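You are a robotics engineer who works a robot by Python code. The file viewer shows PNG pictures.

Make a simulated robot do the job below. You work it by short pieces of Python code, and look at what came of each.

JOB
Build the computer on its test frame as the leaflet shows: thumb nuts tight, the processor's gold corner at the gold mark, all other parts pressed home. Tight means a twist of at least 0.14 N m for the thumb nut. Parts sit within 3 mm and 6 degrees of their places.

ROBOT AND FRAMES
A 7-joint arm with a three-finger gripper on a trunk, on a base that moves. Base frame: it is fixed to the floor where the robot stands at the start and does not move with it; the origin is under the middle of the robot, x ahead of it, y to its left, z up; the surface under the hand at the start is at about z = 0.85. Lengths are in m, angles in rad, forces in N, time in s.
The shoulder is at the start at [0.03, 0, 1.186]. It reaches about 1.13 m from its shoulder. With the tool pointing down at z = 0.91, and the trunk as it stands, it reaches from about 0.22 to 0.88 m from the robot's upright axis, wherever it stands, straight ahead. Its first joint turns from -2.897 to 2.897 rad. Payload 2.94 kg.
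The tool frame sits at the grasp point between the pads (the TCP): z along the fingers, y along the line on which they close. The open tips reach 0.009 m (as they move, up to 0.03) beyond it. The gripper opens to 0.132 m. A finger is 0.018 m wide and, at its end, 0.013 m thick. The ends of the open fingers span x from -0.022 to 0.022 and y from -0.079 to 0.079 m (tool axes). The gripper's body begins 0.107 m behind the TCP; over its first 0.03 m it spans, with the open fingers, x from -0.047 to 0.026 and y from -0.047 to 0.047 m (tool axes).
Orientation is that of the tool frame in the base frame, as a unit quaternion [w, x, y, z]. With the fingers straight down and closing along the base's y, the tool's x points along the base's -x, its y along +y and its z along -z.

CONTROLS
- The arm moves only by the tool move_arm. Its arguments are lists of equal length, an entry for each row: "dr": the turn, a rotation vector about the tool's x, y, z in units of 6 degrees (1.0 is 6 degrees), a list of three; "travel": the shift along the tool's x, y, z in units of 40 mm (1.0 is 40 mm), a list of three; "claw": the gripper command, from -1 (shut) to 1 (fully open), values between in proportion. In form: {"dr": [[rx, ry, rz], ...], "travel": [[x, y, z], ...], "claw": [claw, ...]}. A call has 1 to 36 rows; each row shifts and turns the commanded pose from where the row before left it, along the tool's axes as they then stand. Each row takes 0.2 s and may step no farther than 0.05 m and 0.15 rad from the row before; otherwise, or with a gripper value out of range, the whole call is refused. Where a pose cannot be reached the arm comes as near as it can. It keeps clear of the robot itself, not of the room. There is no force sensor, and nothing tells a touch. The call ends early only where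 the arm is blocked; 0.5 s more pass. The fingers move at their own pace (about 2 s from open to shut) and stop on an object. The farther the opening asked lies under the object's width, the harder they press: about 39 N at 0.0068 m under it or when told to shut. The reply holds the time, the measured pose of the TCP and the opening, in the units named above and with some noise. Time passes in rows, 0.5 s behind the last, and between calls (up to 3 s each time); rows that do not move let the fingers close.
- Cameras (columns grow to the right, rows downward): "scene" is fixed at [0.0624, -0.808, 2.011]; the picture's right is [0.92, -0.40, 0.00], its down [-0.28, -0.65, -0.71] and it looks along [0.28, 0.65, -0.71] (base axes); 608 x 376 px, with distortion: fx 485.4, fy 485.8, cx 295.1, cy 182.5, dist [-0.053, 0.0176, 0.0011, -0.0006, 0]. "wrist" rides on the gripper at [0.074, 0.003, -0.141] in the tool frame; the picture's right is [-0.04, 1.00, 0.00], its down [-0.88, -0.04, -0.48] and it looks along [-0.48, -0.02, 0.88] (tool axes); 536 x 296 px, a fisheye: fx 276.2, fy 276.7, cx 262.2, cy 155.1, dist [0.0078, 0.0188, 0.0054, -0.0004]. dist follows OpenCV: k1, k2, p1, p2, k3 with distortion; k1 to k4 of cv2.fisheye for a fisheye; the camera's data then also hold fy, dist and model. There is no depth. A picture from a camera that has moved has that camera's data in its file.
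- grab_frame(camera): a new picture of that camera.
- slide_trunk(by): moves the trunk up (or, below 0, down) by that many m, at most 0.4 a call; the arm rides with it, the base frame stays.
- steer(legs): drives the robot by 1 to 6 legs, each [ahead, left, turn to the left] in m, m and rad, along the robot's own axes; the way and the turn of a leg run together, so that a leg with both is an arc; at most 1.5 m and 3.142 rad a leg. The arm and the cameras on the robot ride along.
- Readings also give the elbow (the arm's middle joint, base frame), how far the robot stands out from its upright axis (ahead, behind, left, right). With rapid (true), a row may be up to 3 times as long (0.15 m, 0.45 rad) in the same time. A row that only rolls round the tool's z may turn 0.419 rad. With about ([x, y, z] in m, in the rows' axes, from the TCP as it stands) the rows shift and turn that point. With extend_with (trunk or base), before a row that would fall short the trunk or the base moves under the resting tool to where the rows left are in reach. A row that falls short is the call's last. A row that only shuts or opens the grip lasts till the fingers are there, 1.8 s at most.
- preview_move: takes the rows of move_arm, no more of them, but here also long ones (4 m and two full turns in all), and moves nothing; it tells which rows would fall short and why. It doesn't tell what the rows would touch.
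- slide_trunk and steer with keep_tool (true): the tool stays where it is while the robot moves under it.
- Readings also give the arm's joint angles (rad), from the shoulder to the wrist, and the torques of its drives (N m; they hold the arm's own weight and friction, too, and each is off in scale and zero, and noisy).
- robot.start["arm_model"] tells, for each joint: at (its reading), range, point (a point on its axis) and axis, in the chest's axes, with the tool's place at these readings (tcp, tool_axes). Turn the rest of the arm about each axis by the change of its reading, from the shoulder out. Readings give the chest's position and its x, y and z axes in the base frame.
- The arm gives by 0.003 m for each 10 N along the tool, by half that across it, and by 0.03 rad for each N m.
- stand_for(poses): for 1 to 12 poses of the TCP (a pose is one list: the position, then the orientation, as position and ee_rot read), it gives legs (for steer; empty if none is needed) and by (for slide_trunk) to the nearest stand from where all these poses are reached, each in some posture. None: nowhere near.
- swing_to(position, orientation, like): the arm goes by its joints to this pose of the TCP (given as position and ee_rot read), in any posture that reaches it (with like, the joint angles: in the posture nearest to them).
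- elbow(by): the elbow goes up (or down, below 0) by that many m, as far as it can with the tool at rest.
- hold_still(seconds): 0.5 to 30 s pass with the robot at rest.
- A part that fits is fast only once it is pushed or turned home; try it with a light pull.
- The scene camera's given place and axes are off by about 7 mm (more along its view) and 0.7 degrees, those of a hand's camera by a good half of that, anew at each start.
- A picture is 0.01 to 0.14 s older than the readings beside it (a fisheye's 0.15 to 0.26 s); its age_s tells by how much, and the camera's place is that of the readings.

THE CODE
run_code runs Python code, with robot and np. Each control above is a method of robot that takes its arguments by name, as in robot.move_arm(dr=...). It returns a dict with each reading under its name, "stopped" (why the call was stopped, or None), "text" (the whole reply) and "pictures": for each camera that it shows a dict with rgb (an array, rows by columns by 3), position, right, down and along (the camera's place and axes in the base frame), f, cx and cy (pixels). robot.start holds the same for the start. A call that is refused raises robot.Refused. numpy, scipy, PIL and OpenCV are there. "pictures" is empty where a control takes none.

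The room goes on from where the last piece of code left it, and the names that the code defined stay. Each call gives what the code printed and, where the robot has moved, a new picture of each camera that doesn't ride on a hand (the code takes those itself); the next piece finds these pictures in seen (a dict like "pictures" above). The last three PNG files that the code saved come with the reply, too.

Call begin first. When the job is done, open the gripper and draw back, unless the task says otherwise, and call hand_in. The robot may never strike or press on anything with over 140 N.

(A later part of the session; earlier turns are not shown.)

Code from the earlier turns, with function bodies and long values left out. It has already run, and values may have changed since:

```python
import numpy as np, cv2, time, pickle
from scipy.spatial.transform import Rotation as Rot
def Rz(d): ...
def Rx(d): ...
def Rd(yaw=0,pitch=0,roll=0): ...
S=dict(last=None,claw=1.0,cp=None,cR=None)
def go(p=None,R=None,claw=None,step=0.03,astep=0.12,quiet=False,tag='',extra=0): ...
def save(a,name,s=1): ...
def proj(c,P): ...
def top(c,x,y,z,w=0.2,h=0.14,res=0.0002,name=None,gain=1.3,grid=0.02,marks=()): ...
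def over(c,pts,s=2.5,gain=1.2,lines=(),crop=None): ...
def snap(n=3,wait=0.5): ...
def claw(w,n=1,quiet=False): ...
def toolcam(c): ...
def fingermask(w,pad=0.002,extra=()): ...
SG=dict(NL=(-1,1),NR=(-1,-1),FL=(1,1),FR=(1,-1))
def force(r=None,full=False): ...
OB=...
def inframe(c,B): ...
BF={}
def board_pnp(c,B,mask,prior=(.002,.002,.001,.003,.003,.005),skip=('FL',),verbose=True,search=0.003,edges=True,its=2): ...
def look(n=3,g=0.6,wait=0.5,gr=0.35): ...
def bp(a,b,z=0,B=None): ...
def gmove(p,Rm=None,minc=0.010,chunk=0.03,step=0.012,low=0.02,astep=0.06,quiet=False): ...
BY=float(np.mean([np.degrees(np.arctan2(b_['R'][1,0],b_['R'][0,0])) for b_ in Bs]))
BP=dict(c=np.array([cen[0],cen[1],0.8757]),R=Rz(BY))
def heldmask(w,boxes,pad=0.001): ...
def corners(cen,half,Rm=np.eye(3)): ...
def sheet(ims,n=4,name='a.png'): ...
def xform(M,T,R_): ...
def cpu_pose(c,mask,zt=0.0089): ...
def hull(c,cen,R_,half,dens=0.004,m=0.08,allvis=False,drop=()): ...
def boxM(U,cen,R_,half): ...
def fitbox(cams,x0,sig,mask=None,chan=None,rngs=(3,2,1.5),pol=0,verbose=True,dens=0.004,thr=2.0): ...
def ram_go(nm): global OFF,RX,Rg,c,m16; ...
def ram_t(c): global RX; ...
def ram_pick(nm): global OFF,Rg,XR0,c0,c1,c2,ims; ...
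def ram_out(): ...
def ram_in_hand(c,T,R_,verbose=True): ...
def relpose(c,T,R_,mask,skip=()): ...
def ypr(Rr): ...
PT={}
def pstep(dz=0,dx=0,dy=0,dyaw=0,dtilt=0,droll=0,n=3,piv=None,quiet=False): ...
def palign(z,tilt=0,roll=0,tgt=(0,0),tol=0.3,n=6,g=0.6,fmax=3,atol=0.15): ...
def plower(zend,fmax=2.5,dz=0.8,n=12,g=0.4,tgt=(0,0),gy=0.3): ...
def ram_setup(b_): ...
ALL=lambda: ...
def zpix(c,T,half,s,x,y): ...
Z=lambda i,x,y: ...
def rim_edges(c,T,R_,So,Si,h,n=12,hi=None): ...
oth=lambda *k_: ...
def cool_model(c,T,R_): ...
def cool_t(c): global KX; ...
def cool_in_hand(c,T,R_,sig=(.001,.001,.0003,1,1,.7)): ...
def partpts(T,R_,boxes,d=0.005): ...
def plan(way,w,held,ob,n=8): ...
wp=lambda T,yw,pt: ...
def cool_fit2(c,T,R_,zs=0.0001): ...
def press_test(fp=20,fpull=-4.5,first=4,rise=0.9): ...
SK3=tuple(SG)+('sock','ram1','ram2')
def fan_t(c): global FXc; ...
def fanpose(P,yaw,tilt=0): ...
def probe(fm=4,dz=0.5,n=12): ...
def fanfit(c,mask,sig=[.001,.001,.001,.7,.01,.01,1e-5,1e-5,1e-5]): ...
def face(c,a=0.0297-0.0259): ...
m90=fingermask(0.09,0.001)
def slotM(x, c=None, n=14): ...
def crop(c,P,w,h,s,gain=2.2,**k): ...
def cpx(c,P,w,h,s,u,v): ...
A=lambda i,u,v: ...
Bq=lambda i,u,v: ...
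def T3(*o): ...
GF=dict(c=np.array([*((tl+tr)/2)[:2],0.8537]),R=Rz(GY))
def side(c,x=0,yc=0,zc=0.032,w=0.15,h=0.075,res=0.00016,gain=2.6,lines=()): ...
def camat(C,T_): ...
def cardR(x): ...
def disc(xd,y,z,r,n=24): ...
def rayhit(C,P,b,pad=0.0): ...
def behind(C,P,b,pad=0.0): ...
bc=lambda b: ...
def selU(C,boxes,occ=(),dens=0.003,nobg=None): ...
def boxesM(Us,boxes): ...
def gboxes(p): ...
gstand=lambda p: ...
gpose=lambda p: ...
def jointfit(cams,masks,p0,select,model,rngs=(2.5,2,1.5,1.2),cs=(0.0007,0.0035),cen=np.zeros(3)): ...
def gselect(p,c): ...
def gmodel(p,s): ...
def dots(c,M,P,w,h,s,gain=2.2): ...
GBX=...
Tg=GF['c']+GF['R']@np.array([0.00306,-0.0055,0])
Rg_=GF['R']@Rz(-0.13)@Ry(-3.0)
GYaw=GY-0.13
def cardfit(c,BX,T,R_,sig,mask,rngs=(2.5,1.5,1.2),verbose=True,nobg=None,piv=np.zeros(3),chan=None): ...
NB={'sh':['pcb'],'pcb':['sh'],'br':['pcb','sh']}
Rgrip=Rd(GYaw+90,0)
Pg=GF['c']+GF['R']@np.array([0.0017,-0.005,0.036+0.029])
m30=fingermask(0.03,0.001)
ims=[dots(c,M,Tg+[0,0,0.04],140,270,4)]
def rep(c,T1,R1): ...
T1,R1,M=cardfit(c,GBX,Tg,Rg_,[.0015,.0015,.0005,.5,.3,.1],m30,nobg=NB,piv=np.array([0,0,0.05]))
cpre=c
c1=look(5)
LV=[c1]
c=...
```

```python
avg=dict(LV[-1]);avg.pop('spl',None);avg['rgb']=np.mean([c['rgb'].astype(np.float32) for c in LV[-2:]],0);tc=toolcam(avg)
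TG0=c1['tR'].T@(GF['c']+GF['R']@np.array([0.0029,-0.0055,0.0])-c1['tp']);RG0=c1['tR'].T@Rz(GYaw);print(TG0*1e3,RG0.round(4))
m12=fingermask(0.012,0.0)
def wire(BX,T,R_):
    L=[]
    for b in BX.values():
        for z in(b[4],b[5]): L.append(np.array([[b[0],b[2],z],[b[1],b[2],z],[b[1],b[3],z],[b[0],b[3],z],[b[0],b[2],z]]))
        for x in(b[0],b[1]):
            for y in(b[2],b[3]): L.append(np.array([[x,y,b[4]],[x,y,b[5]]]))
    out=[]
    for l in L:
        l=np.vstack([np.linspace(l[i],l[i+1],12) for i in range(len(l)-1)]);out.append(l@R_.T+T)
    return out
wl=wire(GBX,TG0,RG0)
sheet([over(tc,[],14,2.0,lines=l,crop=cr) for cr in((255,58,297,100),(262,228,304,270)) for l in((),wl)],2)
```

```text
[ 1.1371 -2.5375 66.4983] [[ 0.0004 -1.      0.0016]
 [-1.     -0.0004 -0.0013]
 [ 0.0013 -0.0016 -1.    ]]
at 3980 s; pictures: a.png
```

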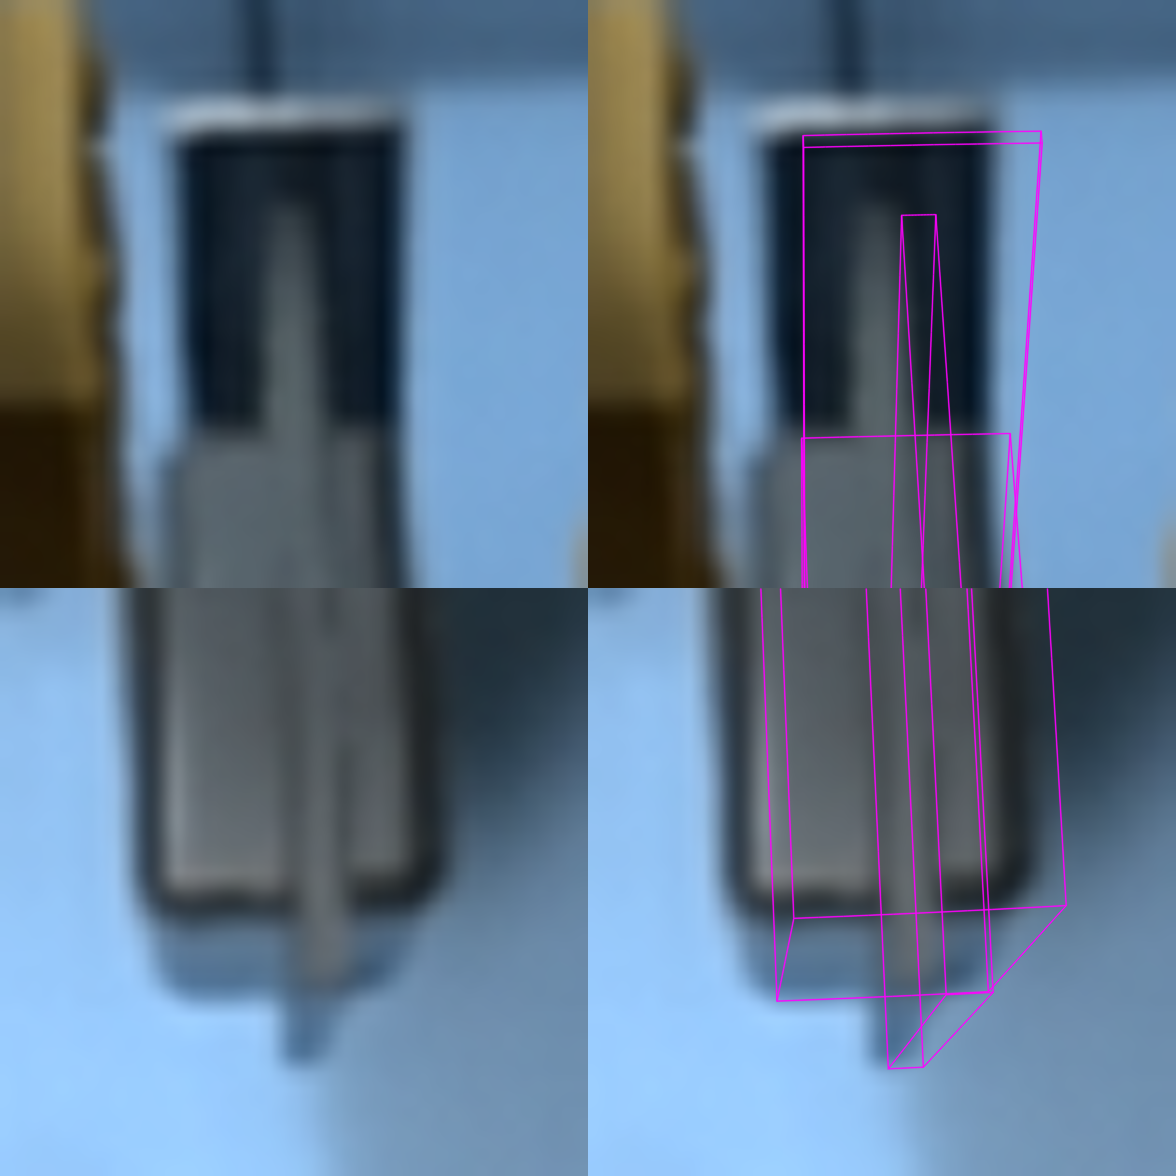

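```python
from scipy.optimize import least_squares
def rawpx(cr,s,u,v): return np.array([535,295])-np.array([(u+.5)/s-.5+cr[0],(v+.5)/s-.5+cr[1]])
cA,cB_=(255,58),(262,228)
obsG=[([0,.066,.0577],rawpx(cA,14,291,205),(0.2,0.8)),([0,.066,.0628],rawpx(cA,14,285,122),(0.4,0.6)),([0,-.0536,.0577],rawpx(cB_,14,326,992-588),(0.2,0.4)),([0,-.0536,.0078],rawpx(cB_,14,302,1066-588),(0.2,0.4)),
 ([-.0012,-.0504,.0133],rawpx(cB_,14,282,997-588),(0.6,0.5)),([-.0012,-.0504,.0563],rawpx(cB_,14,291,912-588),(0.5,0.6)),([0,.053,.0577],rawpx(cA,14,296,428),(0.3,0.6))]
def solve_inhand(tc,obs_,T0,R0,sig):
    sig=np.array(sig);pose=lambda x:(T0+x[:3],R0@Rot.from_rotvec(np.radians(x[3:])).as_matrix())
    f=lambda z:np.concatenate([((proj(tc,pose(z*sig)[0]+pose(z*sig)[1]@np.array(P))-u)/np.array(s)) for P,u,s in obs_]+[z])
    r=least_squares(f,np.zeros(6));print('d',(r.x*sig*[1e3,1e3,1e3,1,1,1]).round(2),'res',r.fun[:-6].round(1));return pose(r.x*sig)
TG,RG=solve_inhand(tc,obsG,TG0,RG0,[.001,.002,.0007,0.2,2,1]);print(TG*1e3,RG.round(4))
wl=wire(GBX,TG,RG)
sheet([over(tc,[],14,2.0,lines=l,crop=cr) for cr in((255,58,297,100),(262,228,304,270)) for l in(wl,)],2)
# the empty stand, seen in the last picture
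cL=inframe(LV[-1],GF);save(top(cL,0.003,0.02,0.006,0.08,0.04,0.0001,gain=1.5,grid=0.01,marks=[(0.0029,0.04),(0.0029,0.0375),(0.0029,0.02)]),'b.png')
```

```text
d [-0.1   0.56 -0.35  0.02 -1.46  0.03] res [ 0.8 -0.4 -0.4 -2.1 -0.1 -0.2 -0.2  0.   0.7  0.3  0.4  0.  -1.   2. ]
[ 1.0417 -1.9769 66.144 ] [[-0.0001 -1.      0.0019]
 [-0.9997  0.0002  0.0241]
 [-0.0241 -0.0019 -0.9997]]
at 3980 s; pictures: a.png, b.png
```

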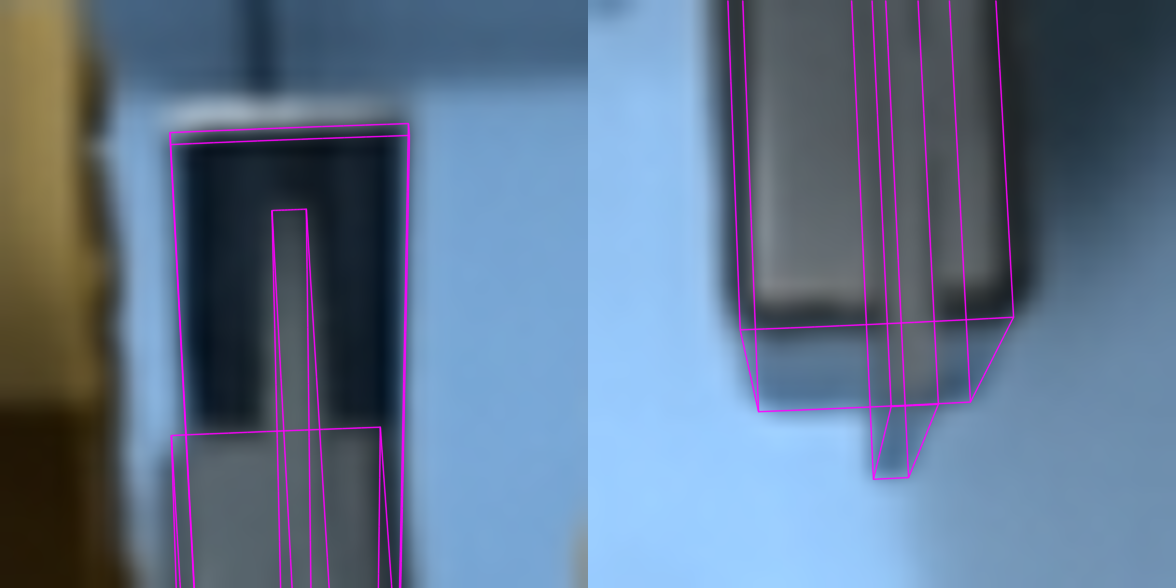

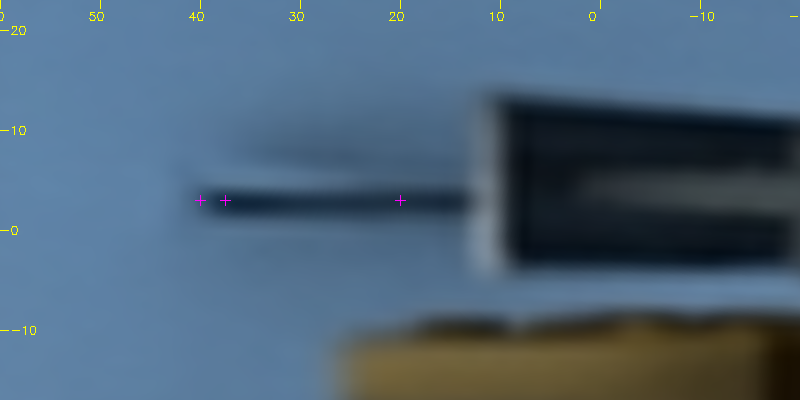

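```python
GBXt=dict(GBX,tg=np.array([-.85,.85,-42.6,42.6,0,8])*1e-3)
heldG=partpts(TG,RG,[tuple(b) for b in GBXt.values()],0.004)
def cardpose(P,yaw,T,R_,roll=0): 
    Rm=Rz(yaw)@Rx(roll)@R_.T;return np.array(P)-Rm@T,Rm
cur=S['cp']+S['cR']@TG;print(cur)
SA,SB=-0.0342,0.0202
way=[cardpose(cur+[-0.003,-0.02,0.05],GYaw,TG,RG),cardpose([0.455,-0.02,0.925],BY,TG,RG),cardpose(bp(SA,SB,0.049),BY,TG,RG),cardpose(bp(SA,SB,0.03),BY,TG,RG)]
plan(way,0.012,heldG,oth('floor'))
for p,Rm in way: gmove(p,Rm)
c=look(5);print(c['F'],c['r']['opening'])
mG=heldmask(0.012,[[TG+RG@q for q in corners(*bc(b))] for b in GBXt.values()])
q,Rr,B_=relpose(c,TG,RG,mG,('sock','ram1','ram2'));print(q*1e3,ypr(Rr),B_['c'],ypr(B_['R']))
cb=inframe(c,B_);save(over(cb,[v[0] for k,v in BF.items() if k[0] in'dg'],3,1.6),'a.png')
```

```text
[0.4505 0.1703 0.8697]
[0.447 0.151 0.986] obs 15.6 peg3 shelf 29
[ 0.454 -0.019  0.991] obs 29.7 b_io shelf 29
[ 0.475 -0.148  0.991] obs 18.7 ram1 shelf 35
[ 0.475 -0.148  0.972] obs 8.1 ram1 shelf 35
gmove min clear 0.028   q [-0.276, -0.18, 0.951, 0.986, 0.002, 1.405, -1.417] elbow [0.052, 0.0365, 1.2885] chest z 0.9395 shelf clear 0.028
gmove min clear 0.032   q [0.031, -0.206, 0.925, 1.033, -0.005, 1.412, -1.758] elbow [0.0436, -0.0046, 1.2939] chest z 0.9341 shelf clear 0.041
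gmove min clear 0.034   q [0.251, -0.077, 0.876, 0.942, -0.01, 1.424, -1.977] elbow [0.0769, -0.044, 1.2906] chest z 0.9411 shelf clear 0.034
gmove min clear 0.033   q [0.25, -0.084, 0.899, 0.965, -0.01, 1.384, -1.976] elbow [0.0755, -0.044, 1.2885] chest z 0.9411 shelf clear 0.033
[-0.2696  0.2009 -1.4433] 0.0121
[-35.1262  21.375   30.9337] [-0.0862 -0.3216  0.1033] [ 0.5137 -0.1639  0.8747] [9.2046 0.1119 0.0446]
at 3996 s; pictures: scene, a.png
```

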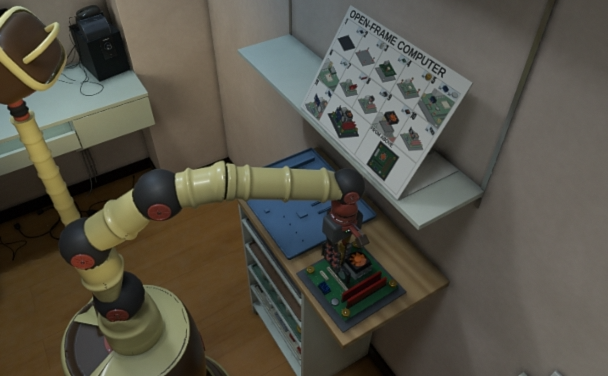

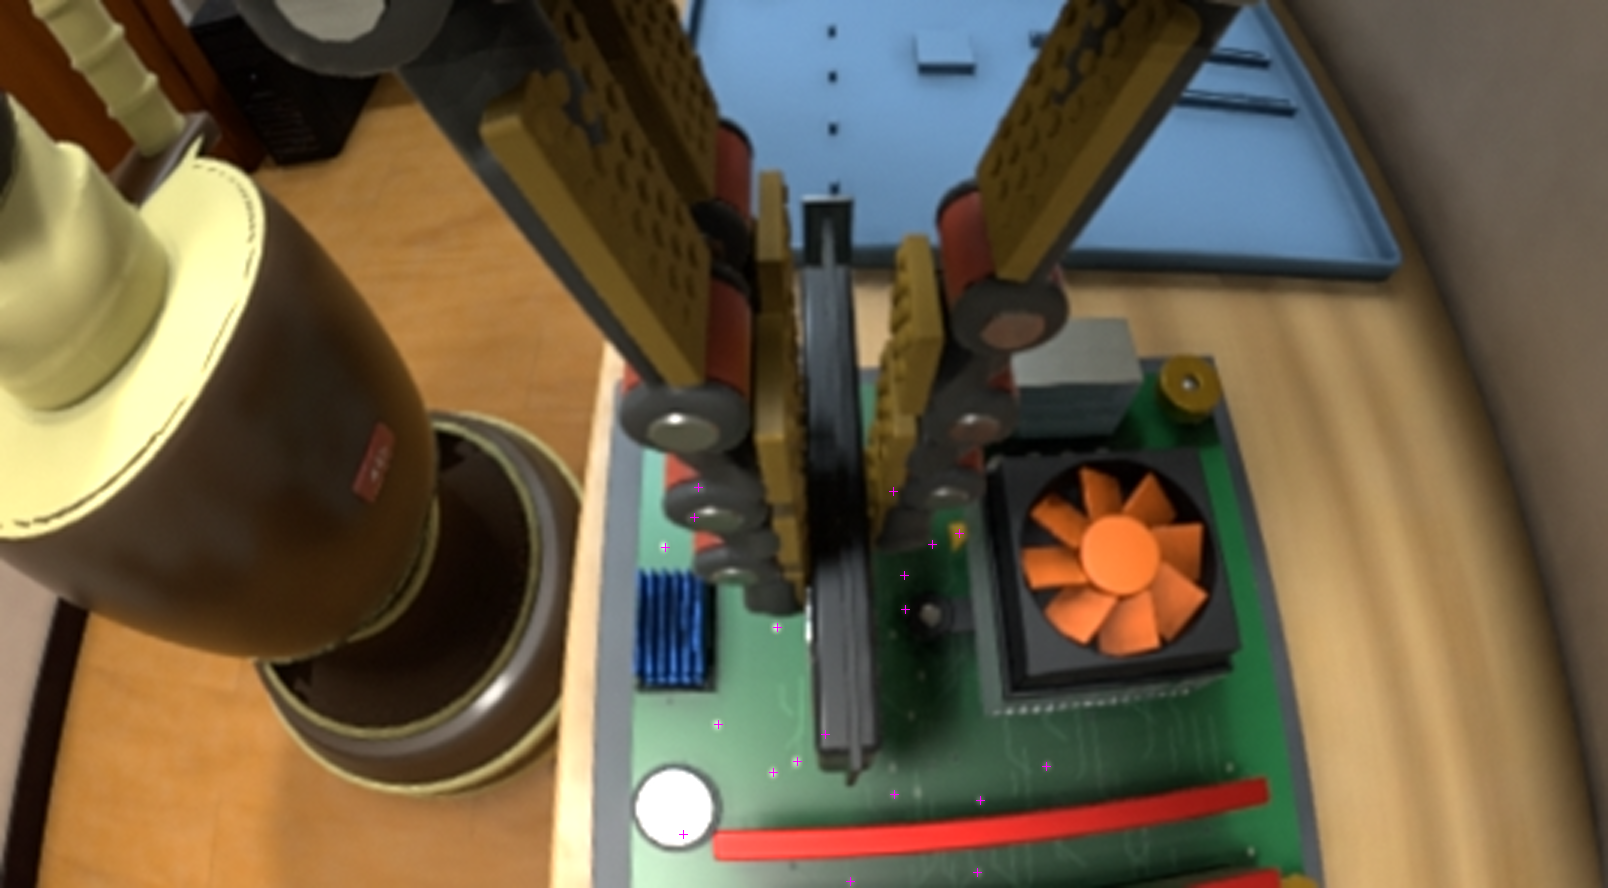

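```python
TL=0.0426
PT.clear();PT.update(T=TG,R=RG,piv=np.array([0,-TL,0]),yaw=0,pts=[(np.array([0,-TL,0]),np.array([SA,SB-TL,0])),(np.array([0,TL,0]),np.array([SA,SB+TL,0]))],mask=mG,skip=('sock','ram1','ram2','gm'),view=lambda c:over(c,[],4,1.8,crop=(210,186,360,296)))
ims=[]
c,ok=palign(14,roll=2,tgt=(0,0.7));c,ok=palign(8,roll=2,tgt=(0,0.7),tol=0.25);print(ok);sheet(ims[-6:],3)
board_pnp(c,BP,mG,skip=tuple(SG)+PT['skip'],edges='NFLR')
```

```text
[-0.97  1.15 30.84] | [-0.83  1.15 30.97] ang [-0.09 -0.27  0.09] ez -0.0 F [-0.   0.1 -1.5] op 0.0121 cl 35
[-0.67  0.59 16.75] | [-0.54  0.57 18.22] ang [-0.09  0.06  0.99] ez -0.9 F [-0.4 -0.2 -0.8] op 0.0121 cl 36
[-0.05  0.52 13.89] | [ 0.15  0.48 16.37] ang [-0.13 -0.16  1.67] ez -0.9 F [-0.4 -0.1 -1.2] op 0.0121 cl 35
[-0.05  0.46 14.09] | [ 0.2   0.42 16.61] ang [-0.17 -0.15  1.69] ez -0.8 F [-0.2  0.1 -1.3] op 0.0121 cl 35
[0.67 0.71 9.46] | [ 0.28  0.65 12.4 ] ang [0.26 0.01 1.97] ez -0.0 F [-0.3  0.1 -0.9] op 0.0121 cl 35
[-0.06  0.12  8.29] | [ 0.31  0.07 11.37] ang [-0.25  0.    2.07] ez -0.5 F [-0.6  0.  -1.3] op 0.0121 cl 35
[-0.24  1.17  7.29] | [-0.64  1.12 10.26] ang [0.27 0.06 2.  ] ez -0.3 F [-0.6 -0.3 -1.1] op 0.0121 cl 35
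[1.   1.12 8.59] | [ 0.68  1.06 11.65] ang [ 0.22 -0.05  2.06] ez 0.4 F [-0.5  0.2 -1.3] op 0.0121 cl 35
[-0.63  1.1   7.76] | [-0.33  1.04 10.93] ang [-0.19 -0.14  2.14] ez -0.2 F [-0.1 -0.1 -1.3] op 0.0121 cl 36
[-0.24  0.32  8.14] | [ 0.02  0.28 10.81] ang [-0.19  0.28  1.79] ez 0.5 F [ 0.1  0.1 -1.3] op 0.0121 cl 37
False
board d mm [ 0.63  0.85 -0.67] deg [ 0.01 -0.11  0.01] blobs 8 med 1.14
at 4007 s; pictures: scene, a.png
```

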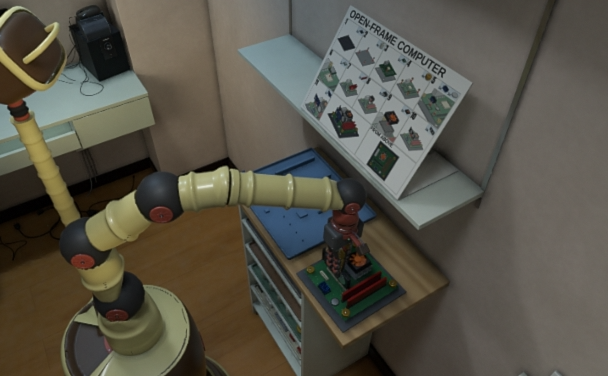

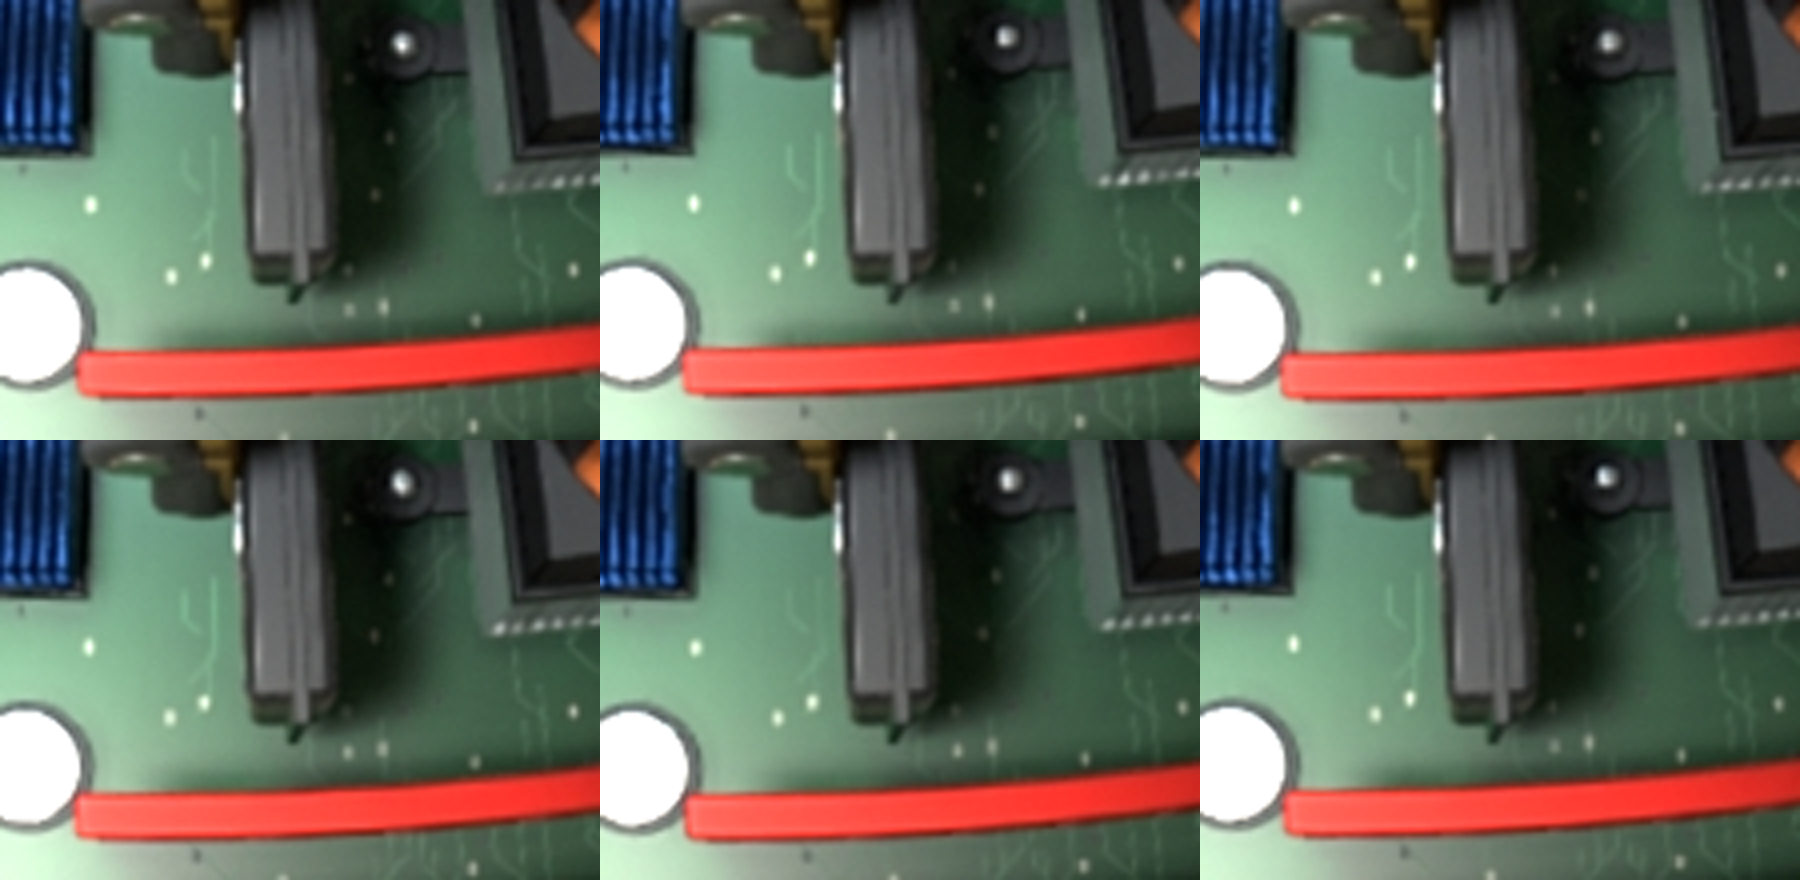

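```python
ims=[]
c=plower(2.8,fmax=1.5,dz=0.8,n=9,tgt=(0.0,0.6),gy=0.1,g=0.4);sheet(ims[-6:],3)
```

```text
[0.04 0.62 7.27] | [ 0.26  0.58 10.06] ang [-0.16  0.21  1.88] ez -0.2 F [-0.6  0.2 -1.1] op 0.0121 cl 37
[0.11 0.62 7.15] | [0.33 0.58 9.95] ang [-0.16  0.23  1.89] ez 0.6 F [-0.2 -0.  -1.3] op 0.0121 cl 37
[0.34 0.88 6.1 ] | [0.62 0.84 8.8 ] ang [-0.2   0.21  1.82] ez 0.6 F [ 0.2 -0.  -1.4] op 0.0121 cl 37
[0.14 0.28 5.34] | [0.14 0.24 8.02] ang [-0.02  0.37  1.8 ] ez 0.1 F [ 0.6  0.1 -0.3] op 0.0121 cl 37
[0.33 0.53 4.24] | [0.47 0.48 6.99] ang [-0.11  0.24  1.85] ez -0.1 F [ 0.1  0.1 -1.6] op 0.0121 cl 36
[0.35 0.03 3.28] | [ 0.44 -0.02  6.19] ang [-0.07  0.37  1.95] ez 0.4 F [ 1.   0.1 -1.6] op 0.0121 cl 38
[0.34 0.22 3.18] | [0.58 0.17 6.11] ang [-0.18  0.51  1.97] ez 0.6 F [ 2.7 -1.2  0.4] op 0.0121 cl 38
[0.34 0.22 3.19] | [0.58 0.17 6.12] ang [-0.18  0.52  1.97] ez 1.4 F [ 3.3 -1.1  0.5] op 0.0121 cl 38
[0.35 0.19 3.3 ] | [0.69 0.14 6.28] ang [-0.25  0.62  2.01] ez 2.2 F [ 3.1 -1.5  2.7] op 0.0121 cl 39
contact
at 4016 s; pictures: scene, a.png
```

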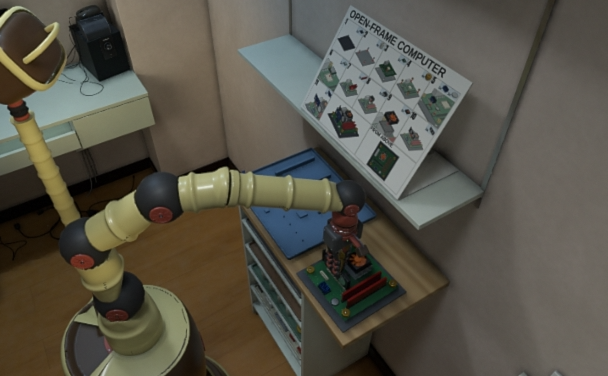

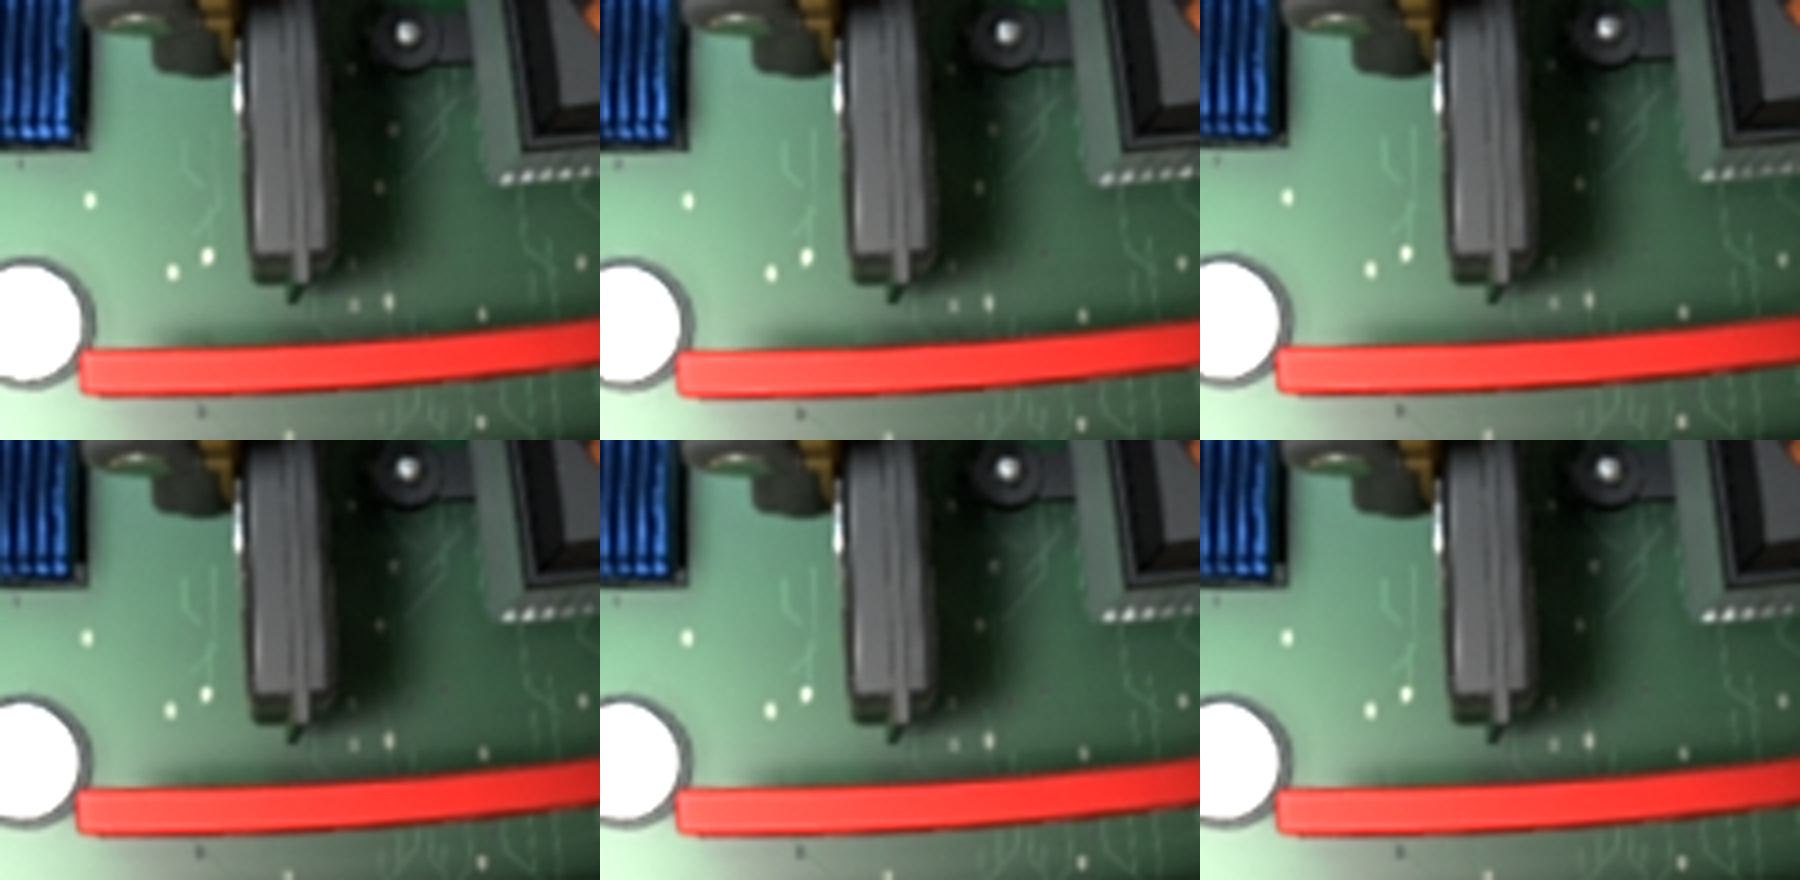

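```python
ims=[]
c=pstep(-2.2,0.6,0);print(c['e'].round(1))
c=pstep(-0.6,0.5,-0.4);print(c['e'].round(1))
c=pstep(0,0.0,-0.5);print(c['e'].round(1))
c=pstep(0,0.0,-0.5);print(c['e'].round(1))
```

```text
[0.34 0.62 3.53] | [0.32 0.58 6.11] ang [0.   0.35 1.73] ez 0.5 F [ 1.7 -2.4 -0. ] op 0.0121 cl 37
[-0.3  1.   0.5]
[0.33 0.94 3.53] | [0.54 0.91 6.07] ang [-0.15  0.23  1.71] ez -0.4 F [ 0.  -0.6 -1.4] op 0.0121 cl 37
[-0.1  1.1 -0.4]
[0.38 0.94 3.5 ] | [0.56 0.9  6.11] ang [-0.13  0.23  1.76] ez -0.4 F [-0.3 -0.6 -0.6] op 0.0121 cl 37
[-0.2  1.6 -0.4]
[0.39 0.92 3.58] | [0.56 0.88 6.18] ang [-0.13  0.24  1.75] ez -0.4 F [ 0.1 -0.6 -1.2] op 0.0121 cl 37
[-0.3  2.1 -0.4]
at 4020 s; pictures: scene
```

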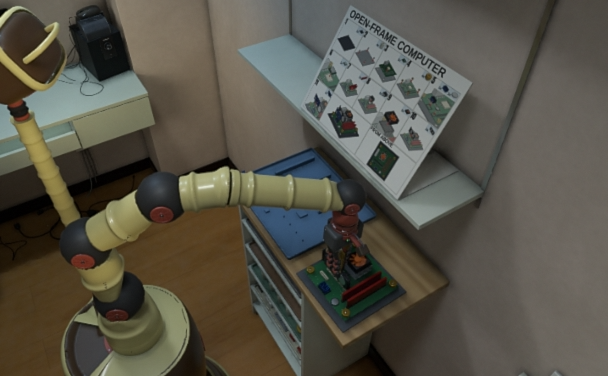

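```python
c=pstep(-0.7,0.0,0);print(c['e'].round(1))
for i in range(3):
    c=pstep(0,0.0,-0.4);print(c['e'].round(1))
    if c['q'][1]<0.3: break
```

```text
[ 0.66 -0.12  3.82] | [ 0.75 -0.17  6.52] ang [-0.07  0.19  1.82] ez -0.9 F [-0.4 -0.2 -1.2] op 0.0121 cl 36
[ 0.2  1.1 -0.9]
[ 0.67 -0.11  3.81] | [ 0.82 -0.15  6.43] ang [-0.1   0.19  1.76] ez -0.9 F [-0.3 -0.1 -1. ] op 0.0121 cl 36
[ 0.1  1.5 -0.9]
at 4022 s; pictures: scene
```

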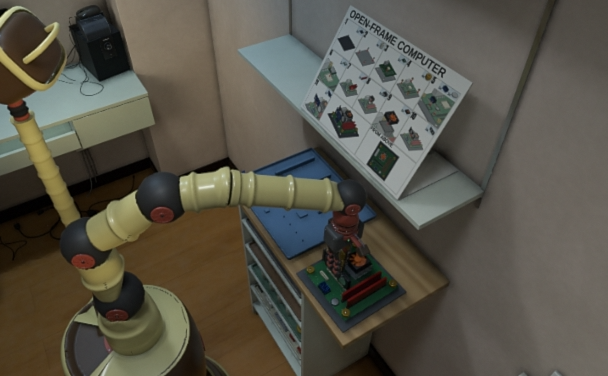

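```python
ims=[]
for i in range(6):
    c=pstep(0.7,0,0);print(c['e'].round(1))
    if c['F'][2]>1.5 or c['pts'][0][2]<1.5: break
```

```text
[ 0.72 -0.13  3.72] | [ 0.75 -0.18  6.5 ] ang [-0.02  0.2   1.87] ez -0.2 F [-0.9  0.2 -1.3] op 0.0121 cl 36
[ 0.1  1.5 -0.2]
[0.75 0.02 2.76] | [ 0.83 -0.03  5.48] ang [-0.05  0.11  1.83] ez 0.4 F [-1.6  0.2 -0.4] op 0.0121 cl 36
[0.2 1.5 0.4]
[ 0.74 -0.04  2.8 ] | [ 0.7  -0.09  5.66] ang [0.03 0.14 1.93] ez 1.0 F [-1.8 -0.5  1.5] op 0.0121 cl 36
[0.3 1.3 1. ]
[ 0.75 -0.09  2.72] | [ 0.76 -0.14  5.6 ] ang [-0.01  0.1   1.94] ez 1.6 F [-1.4 -0.9  1.9] op 0.0121 cl 36
[0.3 1.3 1.6]
at 4025 s; pictures: scene
```

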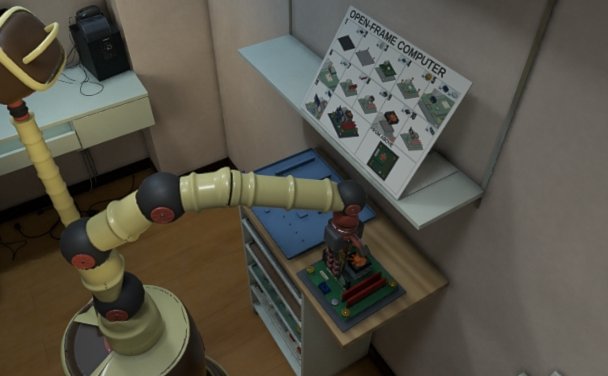

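```python
c=pstep(-2.6,-0.1,0);print(c['e'].round(1))
for i in range(4):
    c=pstep(0,0.0,-0.45);print(c['e'].round(1))
    if c['q'][1]<-0.9 or c['F'][1]>2: break
```

```text
[0.4  0.89 3.68] | [0.44 0.85 6.54] ang [-0.04  0.27  1.93] ez 0.0 F [-0.   0.1 -1.3] op 0.0121 cl 37
[-0.4  2.   0. ]
[ 0.72 -0.24  3.46] | [ 0.75 -0.28  6.27] ang [-0.03  0.31  1.89] ez -1.0 F [ 0.  -0.3 -1.1] op 0.0121 cl 36
[-0.1  1.7 -1. ]
[ 0.72 -0.26  3.6 ] | [ 0.69 -0.3   6.37] ang [0.01 0.33 1.86] ez -1.0 F [-0.  -0.  -1.1] op 0.0121 cl 36
[-0.1  2.2 -1. ]
[ 0.31 -0.91  3.62] | [ 0.46 -0.95  6.36] ang [-0.11  0.33  1.85] ez -0.2 F [-0.3  0.1 -1.1] op 0.0121 cl 37
[ 0.2  1.3 -0.2]
at 4029 s; pictures: scene
```

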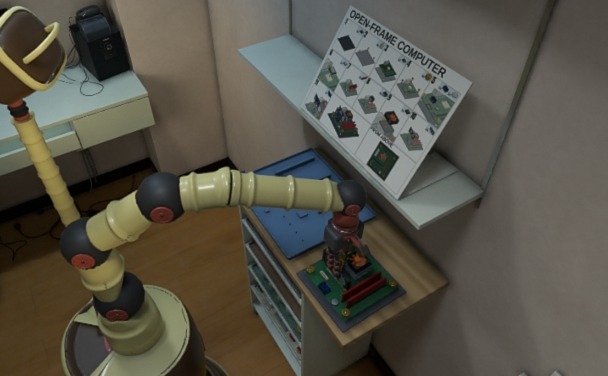

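```python
ims=[]
for i in range(6):
    c=pstep(0.7,0.1 if i==0 else 0,0);print(c['e'].round(1))
    if c['F'][2]>1.5 or c['pts'][0][2]<1.8: break
```

```text
[ 0.33 -0.91  3.67] | [ 0.62 -0.96  6.48] ang [-0.21  0.36  1.89] ez 0.5 F [ 0.  -0.1 -1. ] op 0.0121 cl 37
[0.1 1.4 0.5]
[ 0.57 -0.61  2.7 ] | [ 0.66 -0.66  5.51] ang [-0.06  0.26  1.89] ez -1.0 F [-0.6  0.3 -1.4] op 0.0121 cl 37
[-0.1  2.1 -1. ]
[ 0.41 -0.99  1.74] | [ 0.54 -1.04  4.69] ang [-0.1   0.29  1.99] ez -0.3 F [-0.6  0.2 -0.9] op 0.0121 cl 36
[-0.   1.2 -0.3]
at 4032 s; pictures: scene
```

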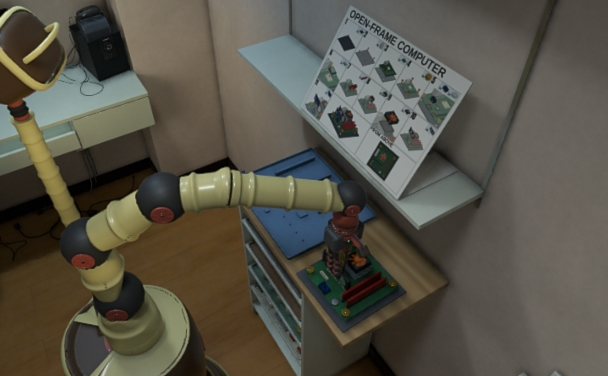

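```python
ims=[]
for i in range(5):
    r_=c['ang'][2];c=pstep(0,0,0.15 if i<2 else 0,0,0.1 if i<2 else 0,-min(0.6,max(r_,0)));print(c['e'].round(1))
    if c['F'][2]>2 or c['ang'][2]<0.2: break
```

```text
[ 0.91 -0.52  1.24] | [ 0.19 -0.55  3.17] ang [0.47 0.35 1.3 ] ez -1.4 F [-0.  -0.2 -1.2] op 0.0121 cl 36
[-0.3  2.3 -1.4]
[ 0.86 -0.41  1.06] | [ 0.66 -0.41  1.64] ang [0.13 0.76 0.39] ez -1.3 F [ 1.5  0.3 -4.4] op 0.0121 cl 39
[-0.3  2.5 -1.3]
[ 0.84 -0.41  1.03] | [ 0.65 -0.42  1.65] ang [0.12 0.73 0.42] ez -1.0 F [-0.2 -0.5 -4.5] op 0.0121 cl 39
[-0.2  2.  -1. ]
[ 0.78 -0.43  1.15] | [ 0.38 -0.43  1.57] ang [0.26 0.6  0.28] ez -0.7 F [-1.2 -0.2 -4.2] op 0.0121 cl 38
[-0.1  1.6 -0.7]
[ 0.79 -0.44  1.19] | [ 0.44 -0.44  1.64] ang [0.23 0.61 0.3 ] ez -0.5 F [-1.5 -0.  -4.7] op 0.0121 cl 38
[-0.   1.3 -0.5]
at 4037 s; pictures: scene
```

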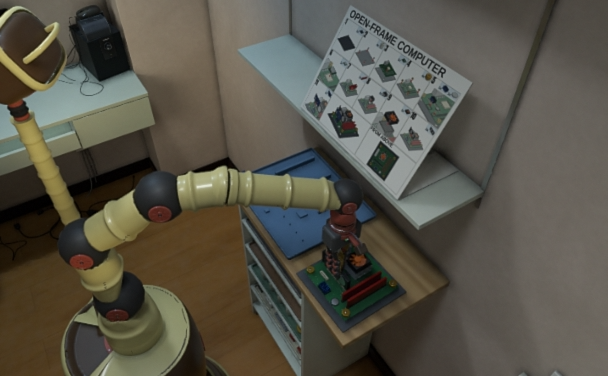

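```python
ims=[]
c=pstep(0.7,0,0.6,0,0,0.3)
c,res=press_test(20,-5.0,first=2);print(res);sheet(ims[-6:],3)
```

```text
[ 0.77 -0.42  1.13] | [ 0.39 -0.42  1.53] ang [0.26 0.59 0.27] ez -0.0 F [-1.9 -0.1 -1.5] op 0.0121 cl 38
[ 0.75 -0.42  1.07] | [ 0.27 -0.42  1.39] ang [0.32 0.56 0.22] ez 0.7 F [-1.8 -0.3  2.3] op 0.0121 cl 38
[ 0.79 -0.45  1.5 ] | [ 0.77 -0.45  2.13] ang [0.01 0.65 0.42] ez 1.4 F [-1.4 -0.2  2.5] op 0.0121 cl 38
[ 0.77 -0.46  1.44] | [ 0.69 -0.46  2.01] ang [0.05 0.62 0.38] ez 3.0 F [-2.5 -0.3  7.1] op 0.0121 cl 38
[ 0.78 -0.45  1.64] | [ 0.86 -0.45  2.28] ang [-0.05  0.67  0.43] ez 4.6 F [-3.9 -0.1 10.8] op 0.0121 cl 38
[ 0.79 -0.46  1.74] | [ 0.89 -0.47  2.49] ang [-0.08  0.7   0.5 ] ez 6.2 F [-4.5  0.3 13.2] op 0.0121 cl 38
[ 0.78 -0.42  0.98] | [ 0.31 -0.42  1.13] ang [0.32 0.54 0.09] ez 7.0 F [-6.1  0.  16.7] op 0.0121 cl 38
[ 0.77 -0.42  0.96] | [ 0.26 -0.42  1.08] ang [0.34 0.53 0.08] ez 8.6 F [-7.4  0.6 21.5] op 0.0121 cl 38
unload
[ 0.77 -0.43  1.02] | [ 0.29 -0.43  1.14] ang [0.32 0.55 0.09] ez 1.2 F [ 0.9 -1.4  3.4] op 0.0121 cl 38
[ 0.78 -0.44  1.07] | [ 0.36 -0.44  1.25] ang [0.28 0.57 0.12] ez 0.5 F [ 2.9 -1.6  1.1] op 0.0121 cl 38
[ 0.78 -0.43  0.99] | [ 0.29 -0.43  1.08] ang [0.33 0.55 0.06] ez -0.2 F [ 2.7 -1.6  1.1] op 0.0121 cl 38
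[ 0.78 -0.44  1.03] | [ 0.34 -0.44  1.18] ang [0.29 0.57 0.1 ] ez -0.9 F [ 3.2 -1.6 -1.1] op 0.0121 cl 38
[ 0.76 -0.43  1.  ] | [ 0.29 -0.43  1.13] ang [0.32 0.54 0.08] ez -1.6 F [-0.3 -0.3 -4.2] op 0.0121 cl 38
[ 0.76 -0.44  1.02] | [ 0.25 -0.44  1.13] ang [0.34 0.53 0.07] ez -2.3 F [-0.6 -0.4 -4.3] op 0.0121 cl 38
[ 0.76 -0.49  1.04] | [ 0.33 -0.49  1.04] ang [ 0.29  0.41 -0.  ] ez -3.0 F [-0.5 -0.4 -7.6] op 0.0121 cl 38
HOLDS
True
at 4051 s; pictures: scene, a.png
```

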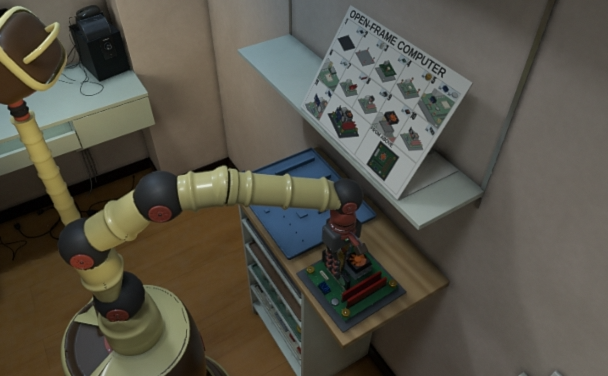

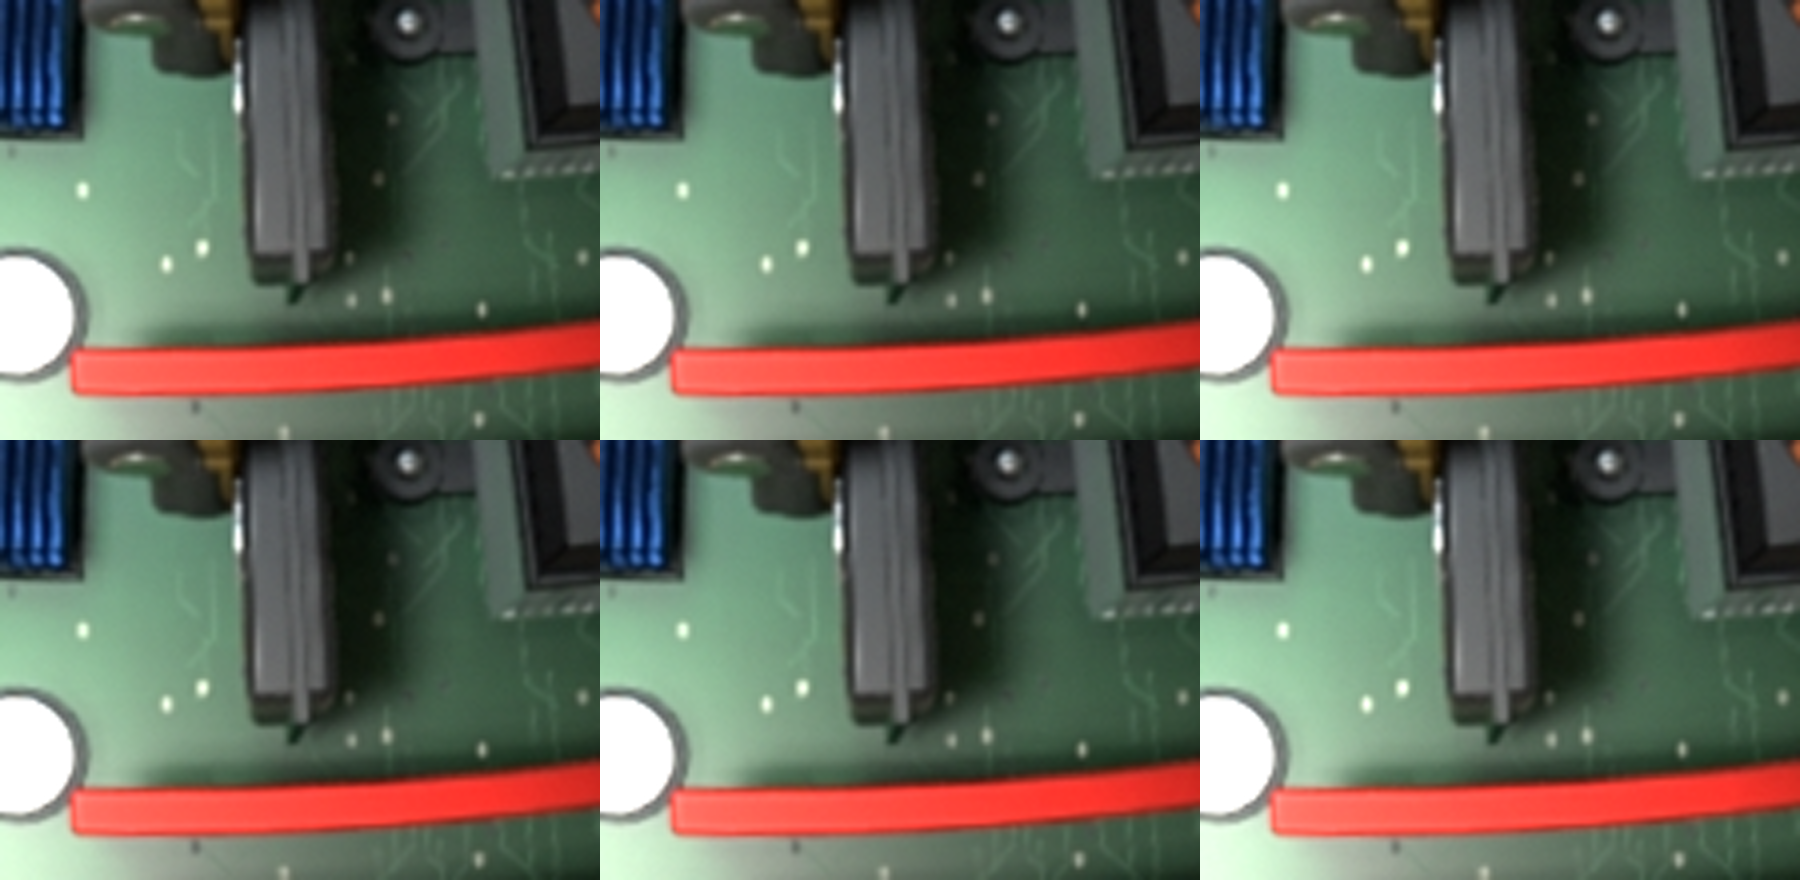

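```python
c=pstep(3.5);c=pstep(3.0);c=pstep(-(c['e'][2]-0.2))
claw(0.024);c=pstep();cG=c
gmove(S['cp']+[0,0,0.036],step=0.006)
OB['gpu_in']=(bp(SA-0.001,SB+0.0066,0.0355),BY,np.array([0.0065,0.0605,0.0225]))
OB['gpu_br']=(bp(SA,SB+0.0665,0.0355),BY,np.array([0.006,0.001,0.028]))
claw(0.09)
vs=[(bp(-0.075,0.025,0.11),Rd(BY+45,10)),(bp(-0.085,0.025,0.105),Rd(BY,25))]
plan([(S['cp']+[-0.02,0,0.015],S['cR'])]+vs,0.09,None,oth('floor'))
```

```text
[ 0.78 -0.46  1.  ] | [ 0.31 -0.46  1.08] ang [0.32 0.46 0.05] ez 0.5 F [-2.  -0.1  1.9] op 0.0121 cl 38
[ 0.76 -0.48  1.02] | [ 0.35 -0.48  1.16] ang [0.28 0.51 0.09] ez 3.5 F [-3.4  0.   8.2] op 0.0121 cl 38
[ 0.73 -0.48  1.05] | [ 0.3  -0.48  1.22] ang [0.29 0.58 0.12] ez 0.2 F [ 1.8 -1.5  1.3] op 0.0121 cl 39
claw 0.0240 t=4055 p [ 0.4735 -0.1473  0.9406] open 0.0241  err mm [-2.2  1.9 -0.4] deg [ 0.17 -0.08  0.15] 
[-0.02  0.41  0.67] | [-0.51  0.41  0.87] ang [0.33 0.53 0.13] ez -0.2 F [-0.3  0.1 -0. ] op 0.0243 cl 39
gmove min clear 0.039   q [0.255, -0.086, 0.874, 0.979, -0.005, 1.382, -1.99] elbow [0.0707, -0.0431, 1.2888] chest z 0.9362 shelf clear 0.039
claw 0.0900 t=4059 p [ 0.4743 -0.1477  0.9769] open 0.0893  err mm [-1.4  1.5 -0.1] deg [0.39 0.18 0.15] 
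[ 0.456 -0.149  0.992] obs 19.5 fan shelf 37
[ 0.435 -0.151  0.986] obs 25.8 gpu_in shelf 57
[ 0.425 -0.152  0.981] obs 25.8 gpu_in shelf 114
at 4059 s; pictures: scene
```

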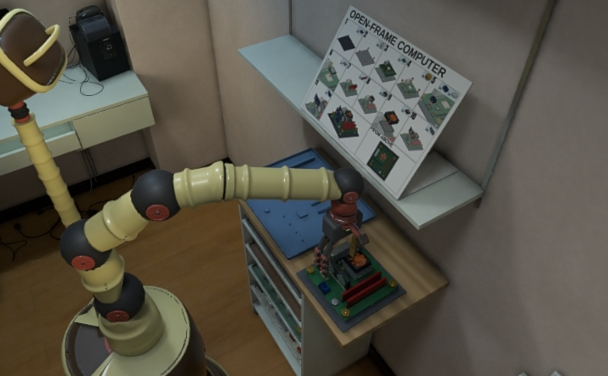

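```python
gmove(S['cp']+[-0.02,0,0.015]);XV=[]
vs=[(bp(-0.058,0.04,0.112),Rd(BY+90,0))]+vs+[(bp(-0.11,0.025,0.085),Rd(BY,45))]
plan(vs,0.09,None,oth('floor'))
for p,Rm in vs:
    gmove(p,Rm,astep=0.1);c=look(5);c['B']=board_pnp(c,BP,m90,skip=SK3,edges='NFLR');XV.append(c)
sheet([over(c,[],1.75,1.4) for c in XV],2)
XB=[inframe(c,c['B']) for c in XV]
sheet([side(XB[i],x,yc=0.025,gain=2,lines=[[(SB+y,z) for y,z in((-.0536,.0078),(-.0536,.0577),(.066,.0577),(.066,.0078),(-.0536,.0078))]]) for i in(2,3) for x in(SA,SA-0.007)],2,'b.png')
```

```text
gmove min clear 0.057   q [0.264, -0.136, 0.871, 1.016, -0.005, 1.403, -1.998] elbow [0.0549, -0.0388, 1.297] chest z 0.9362 shelf clear 0.057
[ 0.449 -0.133  0.988] obs 31.8 fan shelf 57
[ 0.435 -0.151  0.986] obs 25.8 gpu_in shelf 66
[ 0.425 -0.152  0.981] obs 25.8 gpu_in shelf 114
[ 0.4   -0.156  0.961] obs 32.0 gpu_br shelf 205
gmove min clear 0.066   q [0.241, -0.18, 0.892, 1.056, 0.0, 1.375, -1.977] elbow [0.0431, -0.0344, 1.3013] chest z 0.9362 shelf clear 0.066
board d mm [ 1.09 -0.71 -0.68] deg [ 0.08  0.01 -0.03] blobs 15 med 0.59
gmove min clear 0.074   q [0.361, -0.246, 0.906, 1.143, 0.176, 1.297, -1.349] elbow [0.0183, -0.0441, 1.3063] chest z 0.9355 shelf clear 0.113
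board d mm [ 1.31 -0.21 -0.81] deg [-0.13  0.03  0.04] blobs 13 med 0.47
gmove min clear 0.134   q [0.403, -0.529, 1.011, 1.384, 0.291, 0.918, -0.695] elbow [-0.0651, -0.0105, 1.3062] chest z 0.9324 shelf clear 0.205
board d mm [ 0.59 -0.15 -0.59] deg [0.02 0.07 0.08] blobs 9 med 0.49
gmove min clear 0.226   q [0.553, -0.838, 1.232, 1.587, 0.819, 0.686, -1.243] elbow [-0.1242, 0.0206, 1.2807] chest z 0.9381 shelf clear 0.311
board d mm [ 0.43 -0.3   0.55] deg [ 0.07 -0.39  0.05] blobs 9 med 0.73
at 4076 s; pictures: scene, a.png, b.png
```

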